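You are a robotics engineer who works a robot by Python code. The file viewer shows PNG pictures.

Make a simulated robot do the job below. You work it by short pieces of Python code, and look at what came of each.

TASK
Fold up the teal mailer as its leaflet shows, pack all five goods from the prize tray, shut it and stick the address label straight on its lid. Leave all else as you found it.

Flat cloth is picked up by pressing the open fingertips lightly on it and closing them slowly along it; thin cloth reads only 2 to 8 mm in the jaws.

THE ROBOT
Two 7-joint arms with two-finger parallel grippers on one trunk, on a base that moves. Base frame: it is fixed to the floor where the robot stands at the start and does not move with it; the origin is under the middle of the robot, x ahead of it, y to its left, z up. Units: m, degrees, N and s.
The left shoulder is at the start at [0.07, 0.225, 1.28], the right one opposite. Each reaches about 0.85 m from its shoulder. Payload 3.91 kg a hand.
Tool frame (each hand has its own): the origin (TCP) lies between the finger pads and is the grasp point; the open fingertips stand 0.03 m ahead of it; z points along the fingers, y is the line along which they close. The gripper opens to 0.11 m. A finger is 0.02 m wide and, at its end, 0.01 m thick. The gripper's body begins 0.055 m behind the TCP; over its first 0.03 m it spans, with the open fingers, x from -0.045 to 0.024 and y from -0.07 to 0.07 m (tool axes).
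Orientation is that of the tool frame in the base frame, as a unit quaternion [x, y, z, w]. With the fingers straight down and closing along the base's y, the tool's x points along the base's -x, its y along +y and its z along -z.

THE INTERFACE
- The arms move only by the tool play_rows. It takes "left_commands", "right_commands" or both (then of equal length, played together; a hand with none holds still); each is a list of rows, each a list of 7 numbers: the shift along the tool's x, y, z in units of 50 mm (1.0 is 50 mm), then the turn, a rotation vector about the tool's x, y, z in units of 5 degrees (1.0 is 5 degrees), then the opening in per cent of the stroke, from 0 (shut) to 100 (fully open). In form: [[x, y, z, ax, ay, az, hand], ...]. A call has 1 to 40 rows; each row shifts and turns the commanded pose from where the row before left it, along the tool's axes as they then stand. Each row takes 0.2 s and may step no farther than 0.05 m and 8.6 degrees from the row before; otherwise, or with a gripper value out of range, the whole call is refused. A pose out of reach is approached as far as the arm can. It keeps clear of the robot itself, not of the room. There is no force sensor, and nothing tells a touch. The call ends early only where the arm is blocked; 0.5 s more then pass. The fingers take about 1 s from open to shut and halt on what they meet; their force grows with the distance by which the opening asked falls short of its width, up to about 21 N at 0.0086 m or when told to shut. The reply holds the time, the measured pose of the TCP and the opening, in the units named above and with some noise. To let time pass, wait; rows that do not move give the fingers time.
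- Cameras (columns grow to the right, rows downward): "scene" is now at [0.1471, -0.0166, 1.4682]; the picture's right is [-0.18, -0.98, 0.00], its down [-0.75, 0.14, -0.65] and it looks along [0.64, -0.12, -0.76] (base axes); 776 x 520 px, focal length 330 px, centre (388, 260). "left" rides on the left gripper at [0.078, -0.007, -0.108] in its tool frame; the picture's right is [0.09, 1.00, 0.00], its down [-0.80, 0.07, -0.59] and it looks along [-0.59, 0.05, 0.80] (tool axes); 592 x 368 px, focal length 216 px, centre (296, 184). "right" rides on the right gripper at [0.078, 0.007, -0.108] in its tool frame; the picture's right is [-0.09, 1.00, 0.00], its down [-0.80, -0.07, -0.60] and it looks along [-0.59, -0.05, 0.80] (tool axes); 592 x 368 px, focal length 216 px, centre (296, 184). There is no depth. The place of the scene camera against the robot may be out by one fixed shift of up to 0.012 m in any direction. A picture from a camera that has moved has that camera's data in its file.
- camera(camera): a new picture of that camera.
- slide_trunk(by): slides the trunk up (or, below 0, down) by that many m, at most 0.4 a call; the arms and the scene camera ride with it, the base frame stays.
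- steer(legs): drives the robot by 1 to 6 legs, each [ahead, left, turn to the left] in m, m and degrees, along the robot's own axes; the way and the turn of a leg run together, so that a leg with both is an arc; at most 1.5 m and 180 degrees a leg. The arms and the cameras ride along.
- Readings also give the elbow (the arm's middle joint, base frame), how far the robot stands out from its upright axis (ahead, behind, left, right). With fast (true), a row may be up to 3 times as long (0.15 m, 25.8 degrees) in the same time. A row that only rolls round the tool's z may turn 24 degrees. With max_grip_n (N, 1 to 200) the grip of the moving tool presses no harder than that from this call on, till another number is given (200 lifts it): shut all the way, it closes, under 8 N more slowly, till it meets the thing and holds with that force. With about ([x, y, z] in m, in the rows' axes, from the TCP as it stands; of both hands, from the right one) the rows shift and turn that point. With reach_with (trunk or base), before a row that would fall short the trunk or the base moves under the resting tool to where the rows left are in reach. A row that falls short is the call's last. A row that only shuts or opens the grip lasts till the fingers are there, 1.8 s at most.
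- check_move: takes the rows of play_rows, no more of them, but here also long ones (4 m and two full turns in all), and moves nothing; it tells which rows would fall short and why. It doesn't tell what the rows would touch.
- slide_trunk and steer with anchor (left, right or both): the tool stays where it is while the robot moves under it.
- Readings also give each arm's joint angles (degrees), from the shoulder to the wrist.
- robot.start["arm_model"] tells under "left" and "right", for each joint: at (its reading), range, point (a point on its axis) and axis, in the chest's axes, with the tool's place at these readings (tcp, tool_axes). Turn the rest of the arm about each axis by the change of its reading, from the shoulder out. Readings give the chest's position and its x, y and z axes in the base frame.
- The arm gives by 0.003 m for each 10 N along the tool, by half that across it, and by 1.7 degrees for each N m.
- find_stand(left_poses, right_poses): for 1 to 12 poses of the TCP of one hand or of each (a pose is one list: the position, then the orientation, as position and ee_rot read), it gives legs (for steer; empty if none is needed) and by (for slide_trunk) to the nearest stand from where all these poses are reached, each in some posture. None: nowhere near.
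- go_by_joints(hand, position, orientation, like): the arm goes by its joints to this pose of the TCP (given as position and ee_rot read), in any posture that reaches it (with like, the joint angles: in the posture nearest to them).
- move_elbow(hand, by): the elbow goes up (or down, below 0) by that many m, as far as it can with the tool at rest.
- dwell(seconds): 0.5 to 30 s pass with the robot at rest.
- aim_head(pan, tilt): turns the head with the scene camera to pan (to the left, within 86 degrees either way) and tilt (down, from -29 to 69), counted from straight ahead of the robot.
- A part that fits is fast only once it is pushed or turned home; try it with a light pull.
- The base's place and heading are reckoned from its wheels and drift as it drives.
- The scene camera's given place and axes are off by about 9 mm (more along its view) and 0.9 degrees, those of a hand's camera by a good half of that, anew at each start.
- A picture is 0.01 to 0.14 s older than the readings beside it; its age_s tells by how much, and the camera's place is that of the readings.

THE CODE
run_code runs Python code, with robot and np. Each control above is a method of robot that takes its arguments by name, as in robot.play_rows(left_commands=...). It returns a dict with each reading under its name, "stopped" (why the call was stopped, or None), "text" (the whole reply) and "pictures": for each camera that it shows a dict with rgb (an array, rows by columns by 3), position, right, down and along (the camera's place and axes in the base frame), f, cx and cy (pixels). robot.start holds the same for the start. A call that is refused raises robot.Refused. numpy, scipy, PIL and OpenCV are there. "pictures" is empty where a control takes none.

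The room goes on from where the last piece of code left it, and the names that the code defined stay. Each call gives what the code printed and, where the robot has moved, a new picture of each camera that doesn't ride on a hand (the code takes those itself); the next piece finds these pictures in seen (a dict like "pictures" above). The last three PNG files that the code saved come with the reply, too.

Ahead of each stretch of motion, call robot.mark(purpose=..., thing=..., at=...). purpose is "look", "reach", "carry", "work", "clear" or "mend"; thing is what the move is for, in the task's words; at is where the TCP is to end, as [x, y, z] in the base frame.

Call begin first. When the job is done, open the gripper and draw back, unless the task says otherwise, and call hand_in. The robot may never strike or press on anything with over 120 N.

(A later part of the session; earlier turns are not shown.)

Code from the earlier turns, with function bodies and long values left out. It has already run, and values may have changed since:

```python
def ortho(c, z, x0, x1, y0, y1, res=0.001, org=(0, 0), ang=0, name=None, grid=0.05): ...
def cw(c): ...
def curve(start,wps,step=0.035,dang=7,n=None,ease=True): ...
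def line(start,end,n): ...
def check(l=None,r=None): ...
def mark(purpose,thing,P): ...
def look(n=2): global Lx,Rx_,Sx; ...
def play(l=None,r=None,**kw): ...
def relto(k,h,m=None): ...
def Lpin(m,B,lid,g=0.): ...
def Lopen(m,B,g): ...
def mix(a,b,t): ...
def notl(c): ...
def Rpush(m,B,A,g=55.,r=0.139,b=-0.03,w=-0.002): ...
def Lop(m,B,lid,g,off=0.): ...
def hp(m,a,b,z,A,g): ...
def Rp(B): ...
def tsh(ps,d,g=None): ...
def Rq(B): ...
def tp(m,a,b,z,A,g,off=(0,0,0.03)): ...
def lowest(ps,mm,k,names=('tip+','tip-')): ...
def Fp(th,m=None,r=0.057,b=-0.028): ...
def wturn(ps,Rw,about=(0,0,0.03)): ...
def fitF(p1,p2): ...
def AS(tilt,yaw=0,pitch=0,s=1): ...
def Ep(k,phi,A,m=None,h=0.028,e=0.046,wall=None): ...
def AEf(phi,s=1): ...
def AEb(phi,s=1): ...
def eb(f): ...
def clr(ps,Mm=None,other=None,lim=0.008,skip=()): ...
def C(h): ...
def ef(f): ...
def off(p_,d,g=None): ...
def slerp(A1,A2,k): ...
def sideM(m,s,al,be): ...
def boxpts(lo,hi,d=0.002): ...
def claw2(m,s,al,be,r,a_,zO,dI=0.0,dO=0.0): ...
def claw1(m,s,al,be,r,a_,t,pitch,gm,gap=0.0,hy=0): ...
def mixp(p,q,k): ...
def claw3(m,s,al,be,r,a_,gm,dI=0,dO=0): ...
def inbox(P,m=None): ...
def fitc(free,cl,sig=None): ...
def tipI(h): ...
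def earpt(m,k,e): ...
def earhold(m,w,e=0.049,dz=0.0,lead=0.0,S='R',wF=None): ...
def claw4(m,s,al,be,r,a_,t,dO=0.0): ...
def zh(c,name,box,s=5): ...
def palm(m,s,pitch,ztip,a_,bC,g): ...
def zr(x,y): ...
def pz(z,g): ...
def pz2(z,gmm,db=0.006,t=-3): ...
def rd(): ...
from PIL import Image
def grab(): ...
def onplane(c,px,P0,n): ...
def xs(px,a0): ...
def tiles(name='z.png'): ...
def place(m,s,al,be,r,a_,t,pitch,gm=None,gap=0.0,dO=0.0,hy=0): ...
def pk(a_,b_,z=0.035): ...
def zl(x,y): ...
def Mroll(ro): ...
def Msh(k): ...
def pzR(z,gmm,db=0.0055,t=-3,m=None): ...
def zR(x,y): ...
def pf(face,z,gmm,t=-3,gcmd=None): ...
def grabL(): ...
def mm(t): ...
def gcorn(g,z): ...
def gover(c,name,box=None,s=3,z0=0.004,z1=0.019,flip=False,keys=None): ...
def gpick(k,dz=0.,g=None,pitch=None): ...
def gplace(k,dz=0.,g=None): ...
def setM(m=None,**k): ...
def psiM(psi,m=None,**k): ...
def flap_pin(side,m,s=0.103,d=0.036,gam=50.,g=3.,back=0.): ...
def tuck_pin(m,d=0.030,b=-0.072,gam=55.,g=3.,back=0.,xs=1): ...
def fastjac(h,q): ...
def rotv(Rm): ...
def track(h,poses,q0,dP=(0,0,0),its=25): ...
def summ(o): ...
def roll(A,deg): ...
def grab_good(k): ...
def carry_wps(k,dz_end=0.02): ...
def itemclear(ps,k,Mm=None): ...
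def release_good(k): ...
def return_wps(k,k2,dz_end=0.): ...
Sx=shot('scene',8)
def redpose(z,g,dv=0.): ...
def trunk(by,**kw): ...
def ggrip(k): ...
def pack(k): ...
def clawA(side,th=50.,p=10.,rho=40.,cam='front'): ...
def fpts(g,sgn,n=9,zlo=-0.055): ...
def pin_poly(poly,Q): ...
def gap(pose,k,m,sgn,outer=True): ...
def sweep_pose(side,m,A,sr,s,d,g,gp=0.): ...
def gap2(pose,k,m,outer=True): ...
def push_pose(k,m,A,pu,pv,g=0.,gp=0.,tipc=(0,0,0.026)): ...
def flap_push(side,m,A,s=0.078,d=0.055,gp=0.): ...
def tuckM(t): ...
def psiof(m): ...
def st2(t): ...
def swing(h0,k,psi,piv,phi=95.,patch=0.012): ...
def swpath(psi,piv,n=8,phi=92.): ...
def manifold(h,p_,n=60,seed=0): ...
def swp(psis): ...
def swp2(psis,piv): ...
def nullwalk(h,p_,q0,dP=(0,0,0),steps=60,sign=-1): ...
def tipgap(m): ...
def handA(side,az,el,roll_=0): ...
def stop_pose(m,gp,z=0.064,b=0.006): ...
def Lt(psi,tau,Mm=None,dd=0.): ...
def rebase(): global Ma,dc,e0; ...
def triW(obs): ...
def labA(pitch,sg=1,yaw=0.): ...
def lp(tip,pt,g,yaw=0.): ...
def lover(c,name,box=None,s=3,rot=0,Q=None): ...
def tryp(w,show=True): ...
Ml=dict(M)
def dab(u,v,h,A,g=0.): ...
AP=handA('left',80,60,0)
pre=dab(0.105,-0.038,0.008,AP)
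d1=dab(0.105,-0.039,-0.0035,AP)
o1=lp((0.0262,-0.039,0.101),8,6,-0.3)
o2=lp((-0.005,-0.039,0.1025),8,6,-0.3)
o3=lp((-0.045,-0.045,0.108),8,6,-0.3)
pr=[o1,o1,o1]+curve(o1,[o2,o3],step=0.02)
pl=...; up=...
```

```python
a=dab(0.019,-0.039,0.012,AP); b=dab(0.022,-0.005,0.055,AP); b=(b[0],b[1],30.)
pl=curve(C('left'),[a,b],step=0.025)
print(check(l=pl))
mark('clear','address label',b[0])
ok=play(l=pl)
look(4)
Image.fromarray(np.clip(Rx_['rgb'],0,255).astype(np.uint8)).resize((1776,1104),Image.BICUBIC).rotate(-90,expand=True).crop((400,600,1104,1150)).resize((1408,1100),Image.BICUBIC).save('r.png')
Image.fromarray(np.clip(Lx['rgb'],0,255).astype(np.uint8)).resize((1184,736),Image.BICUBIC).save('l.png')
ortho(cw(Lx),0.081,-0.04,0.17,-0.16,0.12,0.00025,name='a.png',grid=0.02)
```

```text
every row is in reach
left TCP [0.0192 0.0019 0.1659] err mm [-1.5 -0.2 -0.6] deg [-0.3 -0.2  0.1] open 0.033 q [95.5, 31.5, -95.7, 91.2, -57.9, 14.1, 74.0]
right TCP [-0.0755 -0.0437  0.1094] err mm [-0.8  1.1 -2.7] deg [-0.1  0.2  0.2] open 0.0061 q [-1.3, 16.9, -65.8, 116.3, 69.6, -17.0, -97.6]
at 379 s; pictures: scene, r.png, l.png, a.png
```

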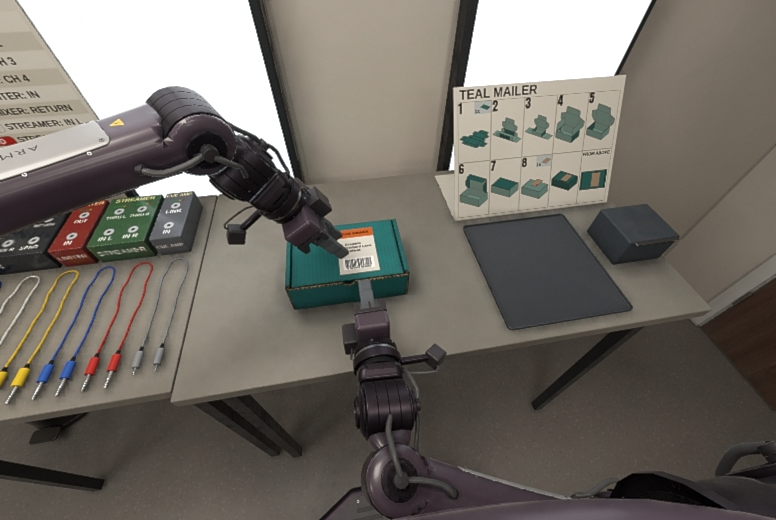

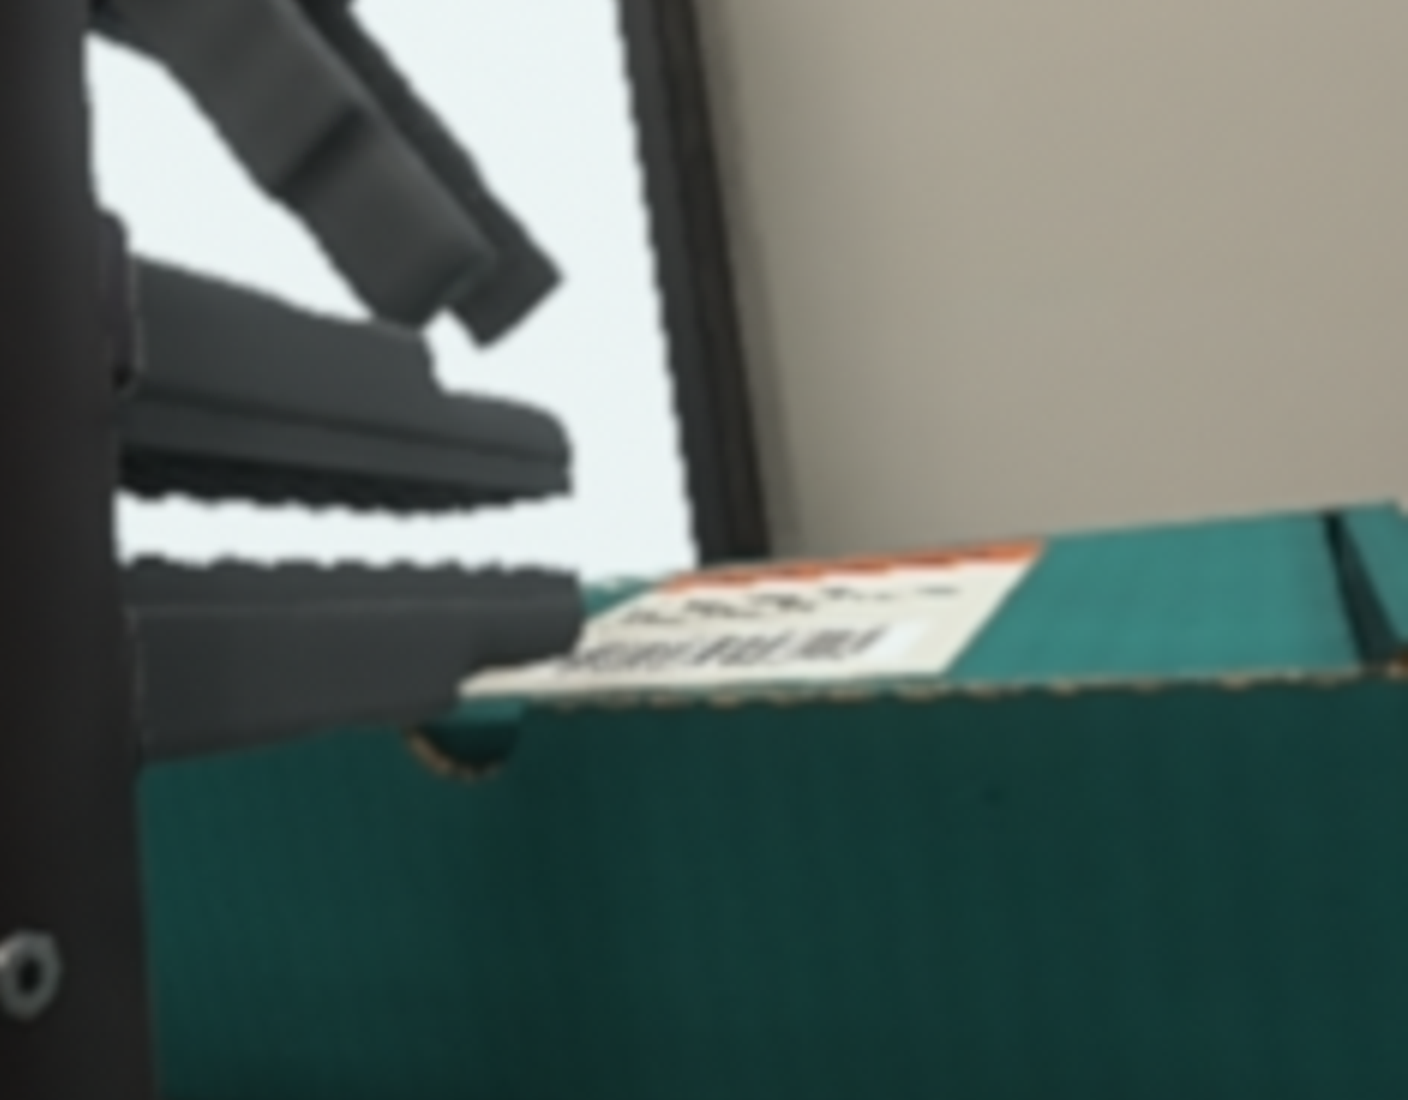

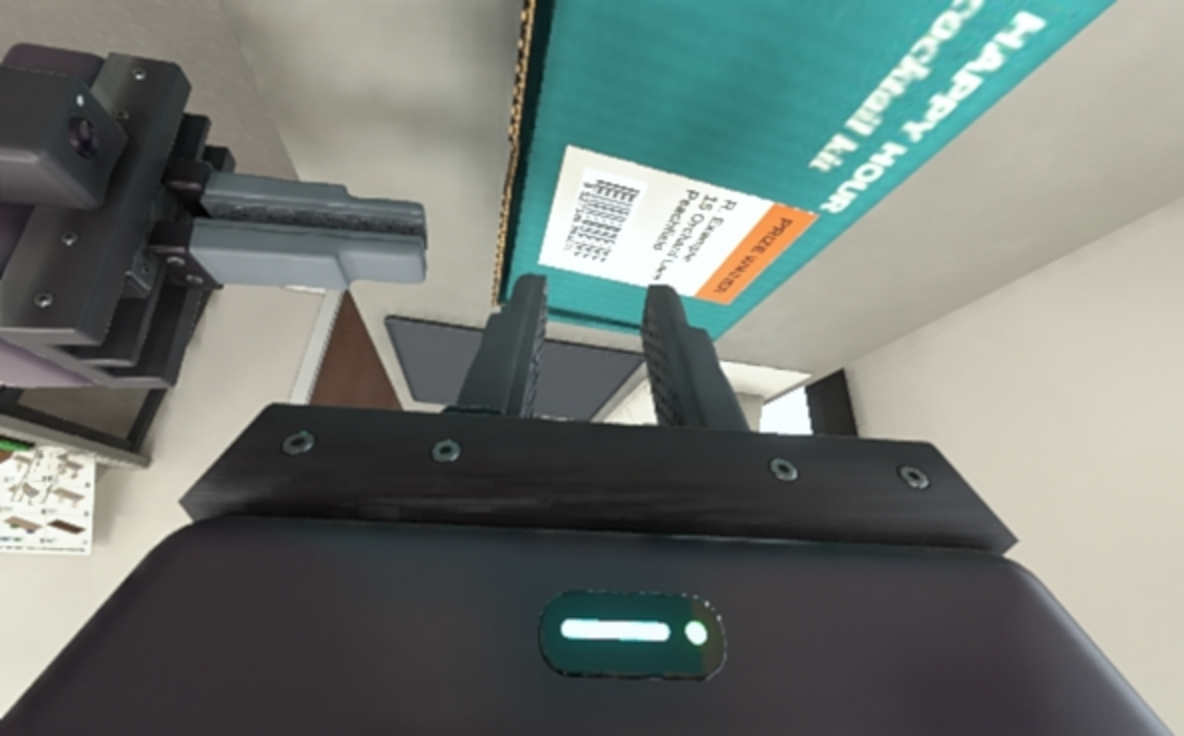

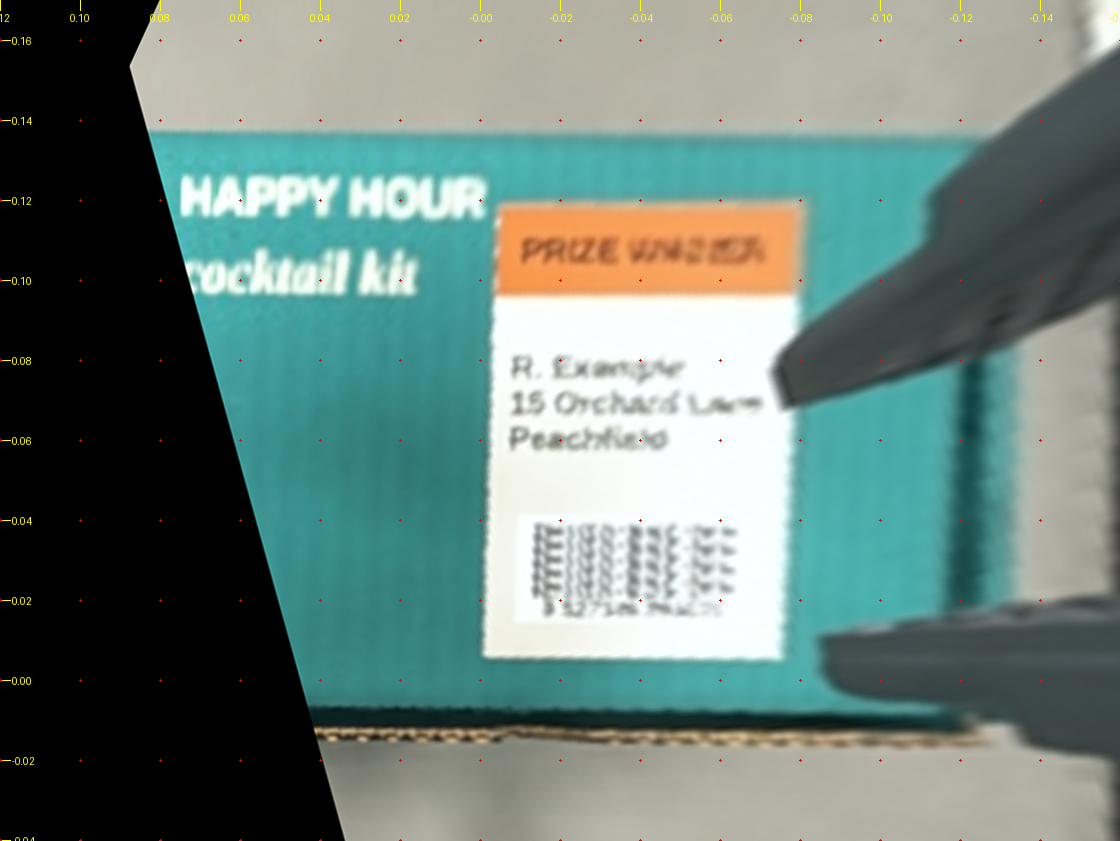

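```python
Lf=(np.array([0.0,0.135,0.235]),AP,100.)
Rf=lp((-0.065,-0.20,0.19),8,100,0)
pl=curve(C('left'),[Lf],step=0.035); pr=curve(C('right'),[Rf],step=0.035); n=max(len(pl),len(pr),7)
pl=curve(C('left'),[Lf],n=n); pr=curve(C('right'),[Rf],n=n)
clr(pl,Ml,pr,lim=0.012); clr(pr,Ml,lim=0.012)
t=check(l=pl,r=pr); print(n,t)
if t.strip()=='every row is in reach':
    mark('clear','teal mailer',Lf[0])
    ok=play(l=pl,r=pr)
    look(4)
    Image.fromarray(np.clip(Rx_['rgb'],0,255).astype(np.uint8)).resize((1184,736),Image.BICUBIC).rotate(-90,expand=True).save('r.png')
    Image.fromarray(np.clip(Lx['rgb'],0,255).astype(np.uint8)).resize((1184,736),Image.BICUBIC).save('l.png')
    ortho(cw(Sx),0.082,-0.06,0.17,-0.16,0.12,0.00025,name='a.png',grid=0.02)
```

```text
7 right hand would fall short: row 6, 7 (row 6: the arm would meet the robot's body; short by 0.028 m and 0.0 degrees; another posture of the arm reaches the last pose; with reach_with the robot looks for a place from which the rows are in reach)
at 379 s; pictures: scene
```

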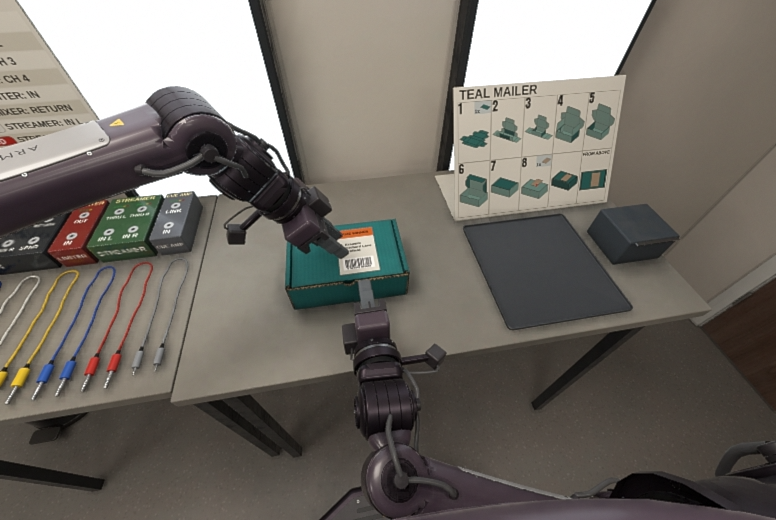

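```python
for tip,pt,yw in [((-0.05,-0.20,0.21),20,20),((-0.05,-0.22,0.20),15,30),((-0.04,-0.20,0.22),8,0),((-0.06,-0.21,0.21),30,25)]:
    Rf=lp(tip,pt,100,yw)
    pl=curve(C('left'),[Lf],step=0.035); pr=curve(C('right'),[Rf],step=0.035); n=max(len(pl),len(pr),7)
    pl=curve(C('left'),[Lf],n=n); pr=curve(C('right'),[Rf],n=n)
    clr(pl,Ml,pr,lim=0.012); clr(pr,Ml,lim=0.012)
    print(tip,pt,yw,n,check(l=pl,r=pr))
```

```text
(-0.05, -0.2, 0.21) 20 20 7 right hand would fall short: row 6, 7 (row 6: joint 3, 4 at its end (1 is at the shoulder); short by 0.032 m and 4.0 degrees; the last pose is in reach with the trunk moved by 0.05 m; with reach_with the robot looks for a place from which the rows are in reach)
(-0.05, -0.22, 0.2) 15 30 8 every row is in reach
(-0.04, -0.2, 0.22) 8 0 7 every row is in reach
(-0.06, -0.21, 0.21) 30 25 8 right hand would fall short: row 5, 6, 7, 8 (row 5: joint 4 at its end (1 is at the shoulder); short by 0.013 m and 2.0 degrees; another posture of the arm reaches the last pose; with reach_with the robot looks for a place from which the rows are in reach)
at 379 s; pictures: scene
```

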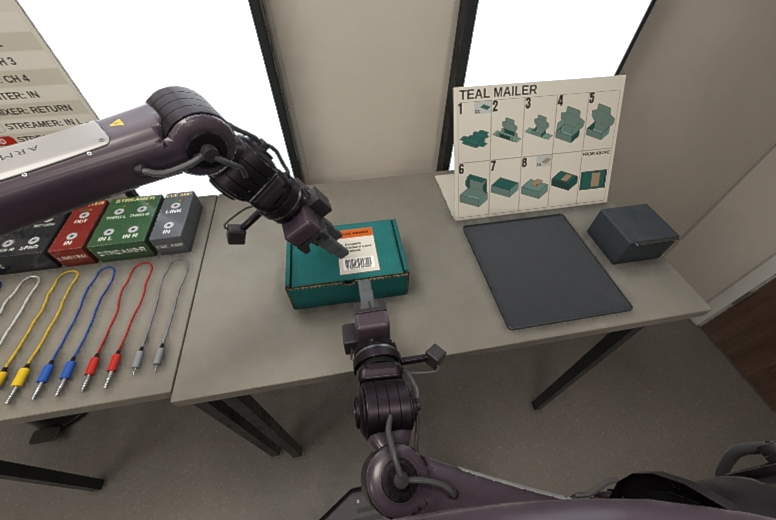

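```python
Rf=lp((-0.033,-0.20,0.225),8,100,0)
pl=curve(C('left'),[Lf],n=8); pr=curve(C('right'),[Rf],n=8)
clr(pl,Ml,pr,lim=0.012); clr(pr,Ml,lim=0.012)
t=check(l=pl,r=pr); print(t)
if t.strip()=='every row is in reach':
    mark('clear','teal mailer',Lf[0])
    ok=play(l=pl,r=pr)
    look(4)
    Image.fromarray(np.clip(Rx_['rgb'],0,255).astype(np.uint8)).resize((1184,736),Image.BICUBIC).rotate(-90,expand=True).save('r.png')
    Image.fromarray(np.clip(Lx['rgb'],0,255).astype(np.uint8)).resize((1184,736),Image.BICUBIC).save('l.png')
    ortho(cw(Sx),0.082,-0.06,0.17,-0.16,0.12,0.00025,name='a.png',grid=0.02)
```

```text
every row is in reach
left TCP [-0.0021  0.1336  0.2346] err mm [-2.1 -1.4 -0.4] deg [-0.1 -0.2 -0.2] open 0.1097 q [104.2, 51.8, -93.5, 99.8, -68.5, 24.7, 64.9]
right TCP [-0.065  -0.1997  0.2269] err mm [-2.3  0.3 -2.3] deg [-0.1  0.2  0.2] open 0.1098 q [2.7, 55.4, -52.2, 144.6, 64.5, -40.6, -81.9]
at 382 s; pictures: scene, r.png, l.png, a.png
```

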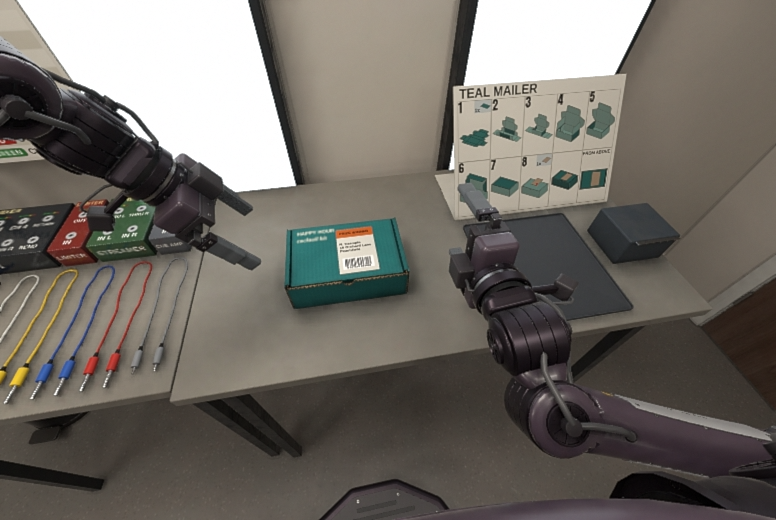

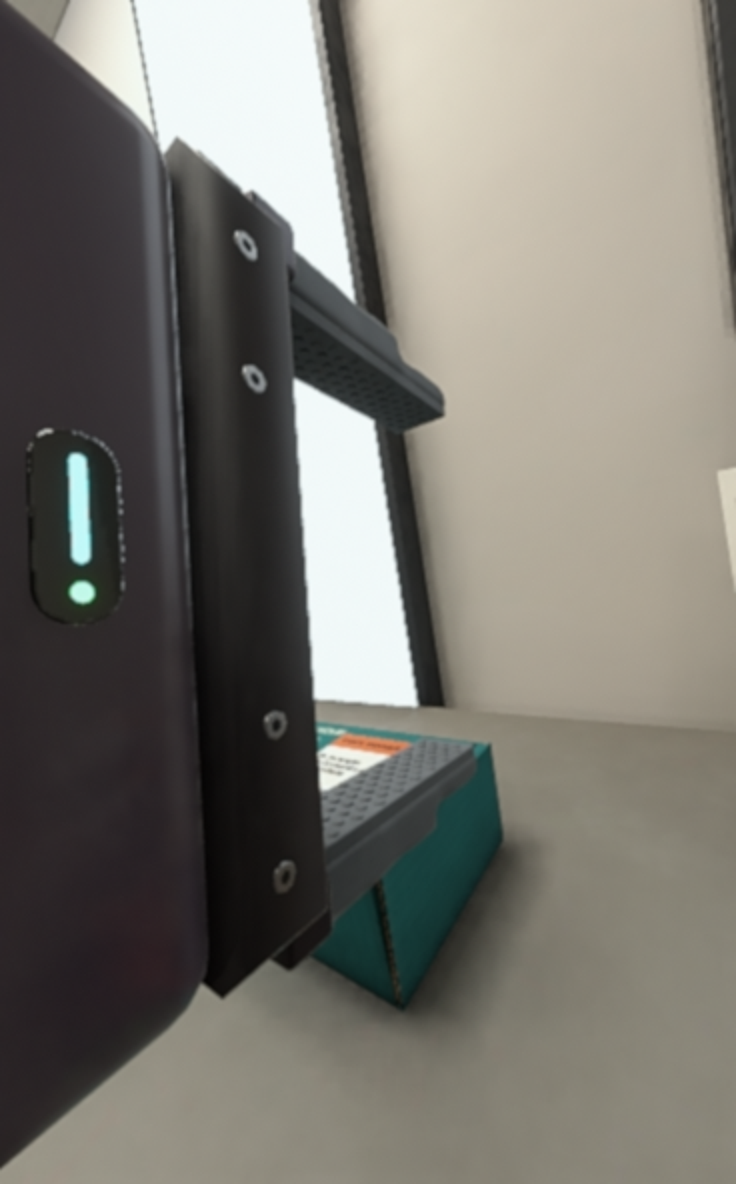

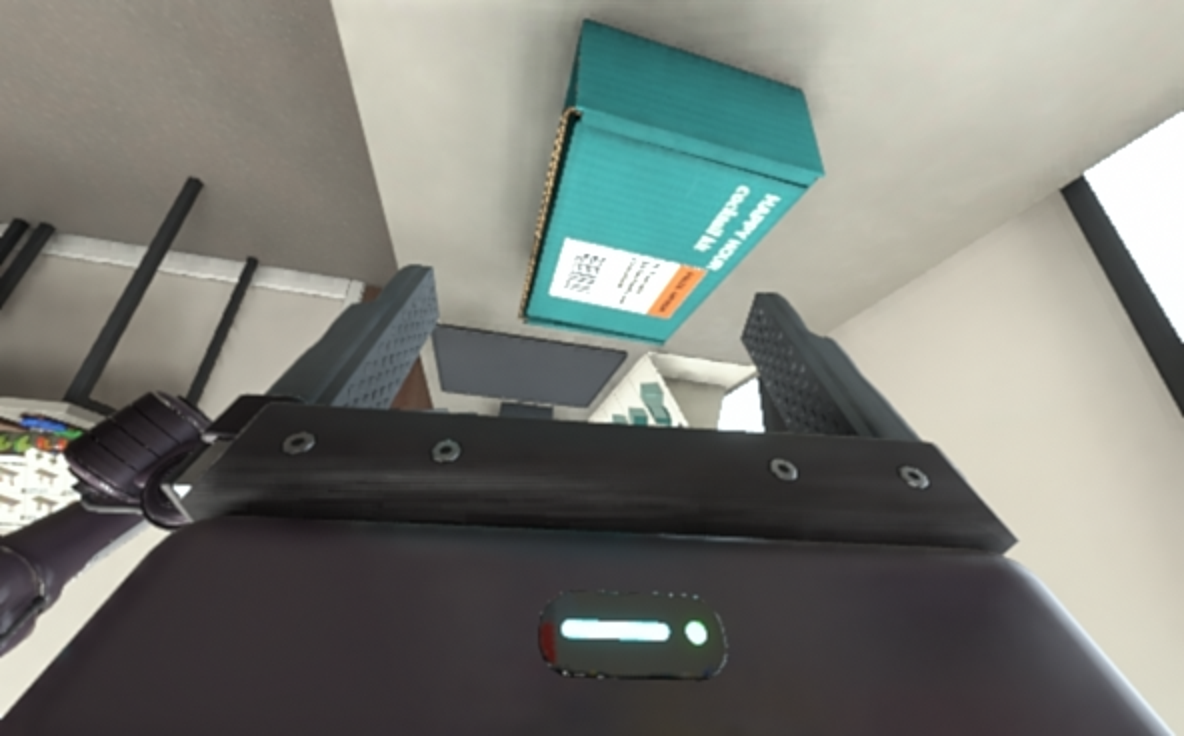

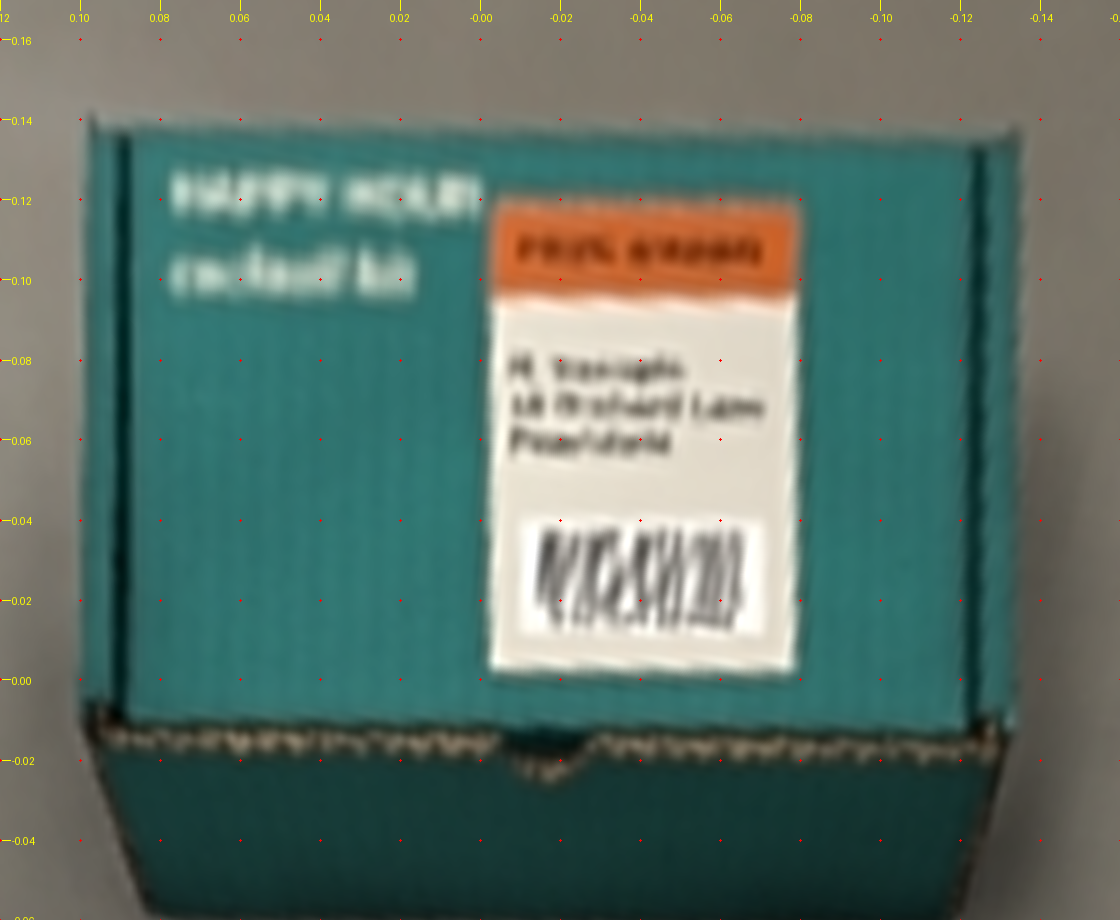

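```python
S0=robot.start['pictures']['scene']
A0=ortho(cw(S0),0.0,-0.2,0.42,-0.85,0.75,0.0012,grid=0.1); A1=ortho(cw(Sx),0.0,-0.2,0.42,-0.85,0.75,0.0012,grid=0.1)
I=Image.new('RGB',(A0.width,A0.height*2)); I.paste(A0,(0,0)); I.paste(A1,(0,A0.height)); I.save('cmp.png')
```

```text
at 382 s; pictures: cmp.png
```

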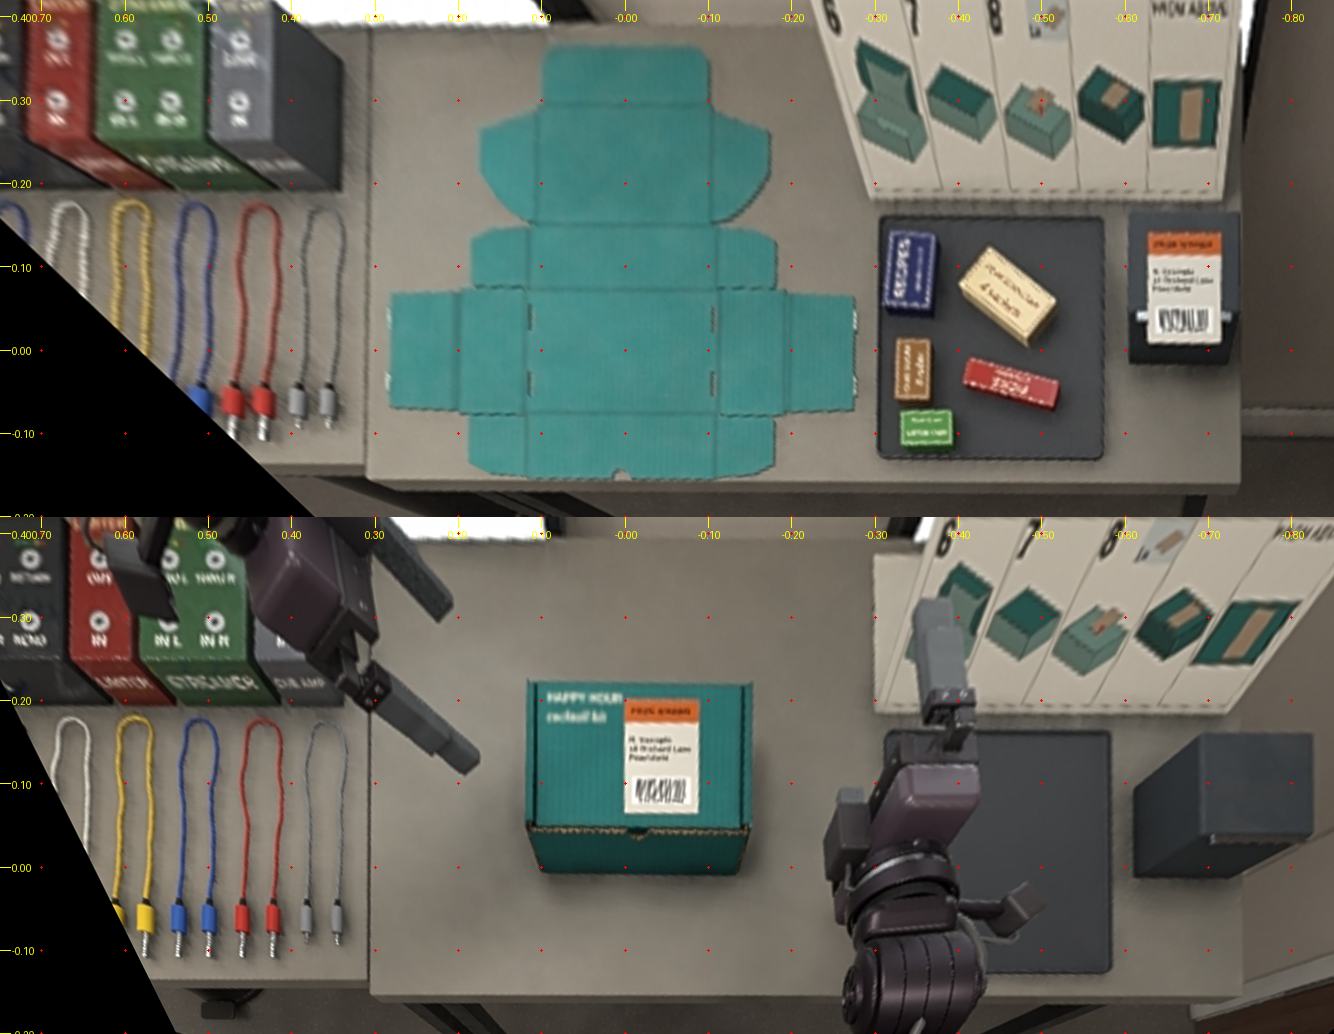

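Request:
hand_in()

```text
Handed in.
```

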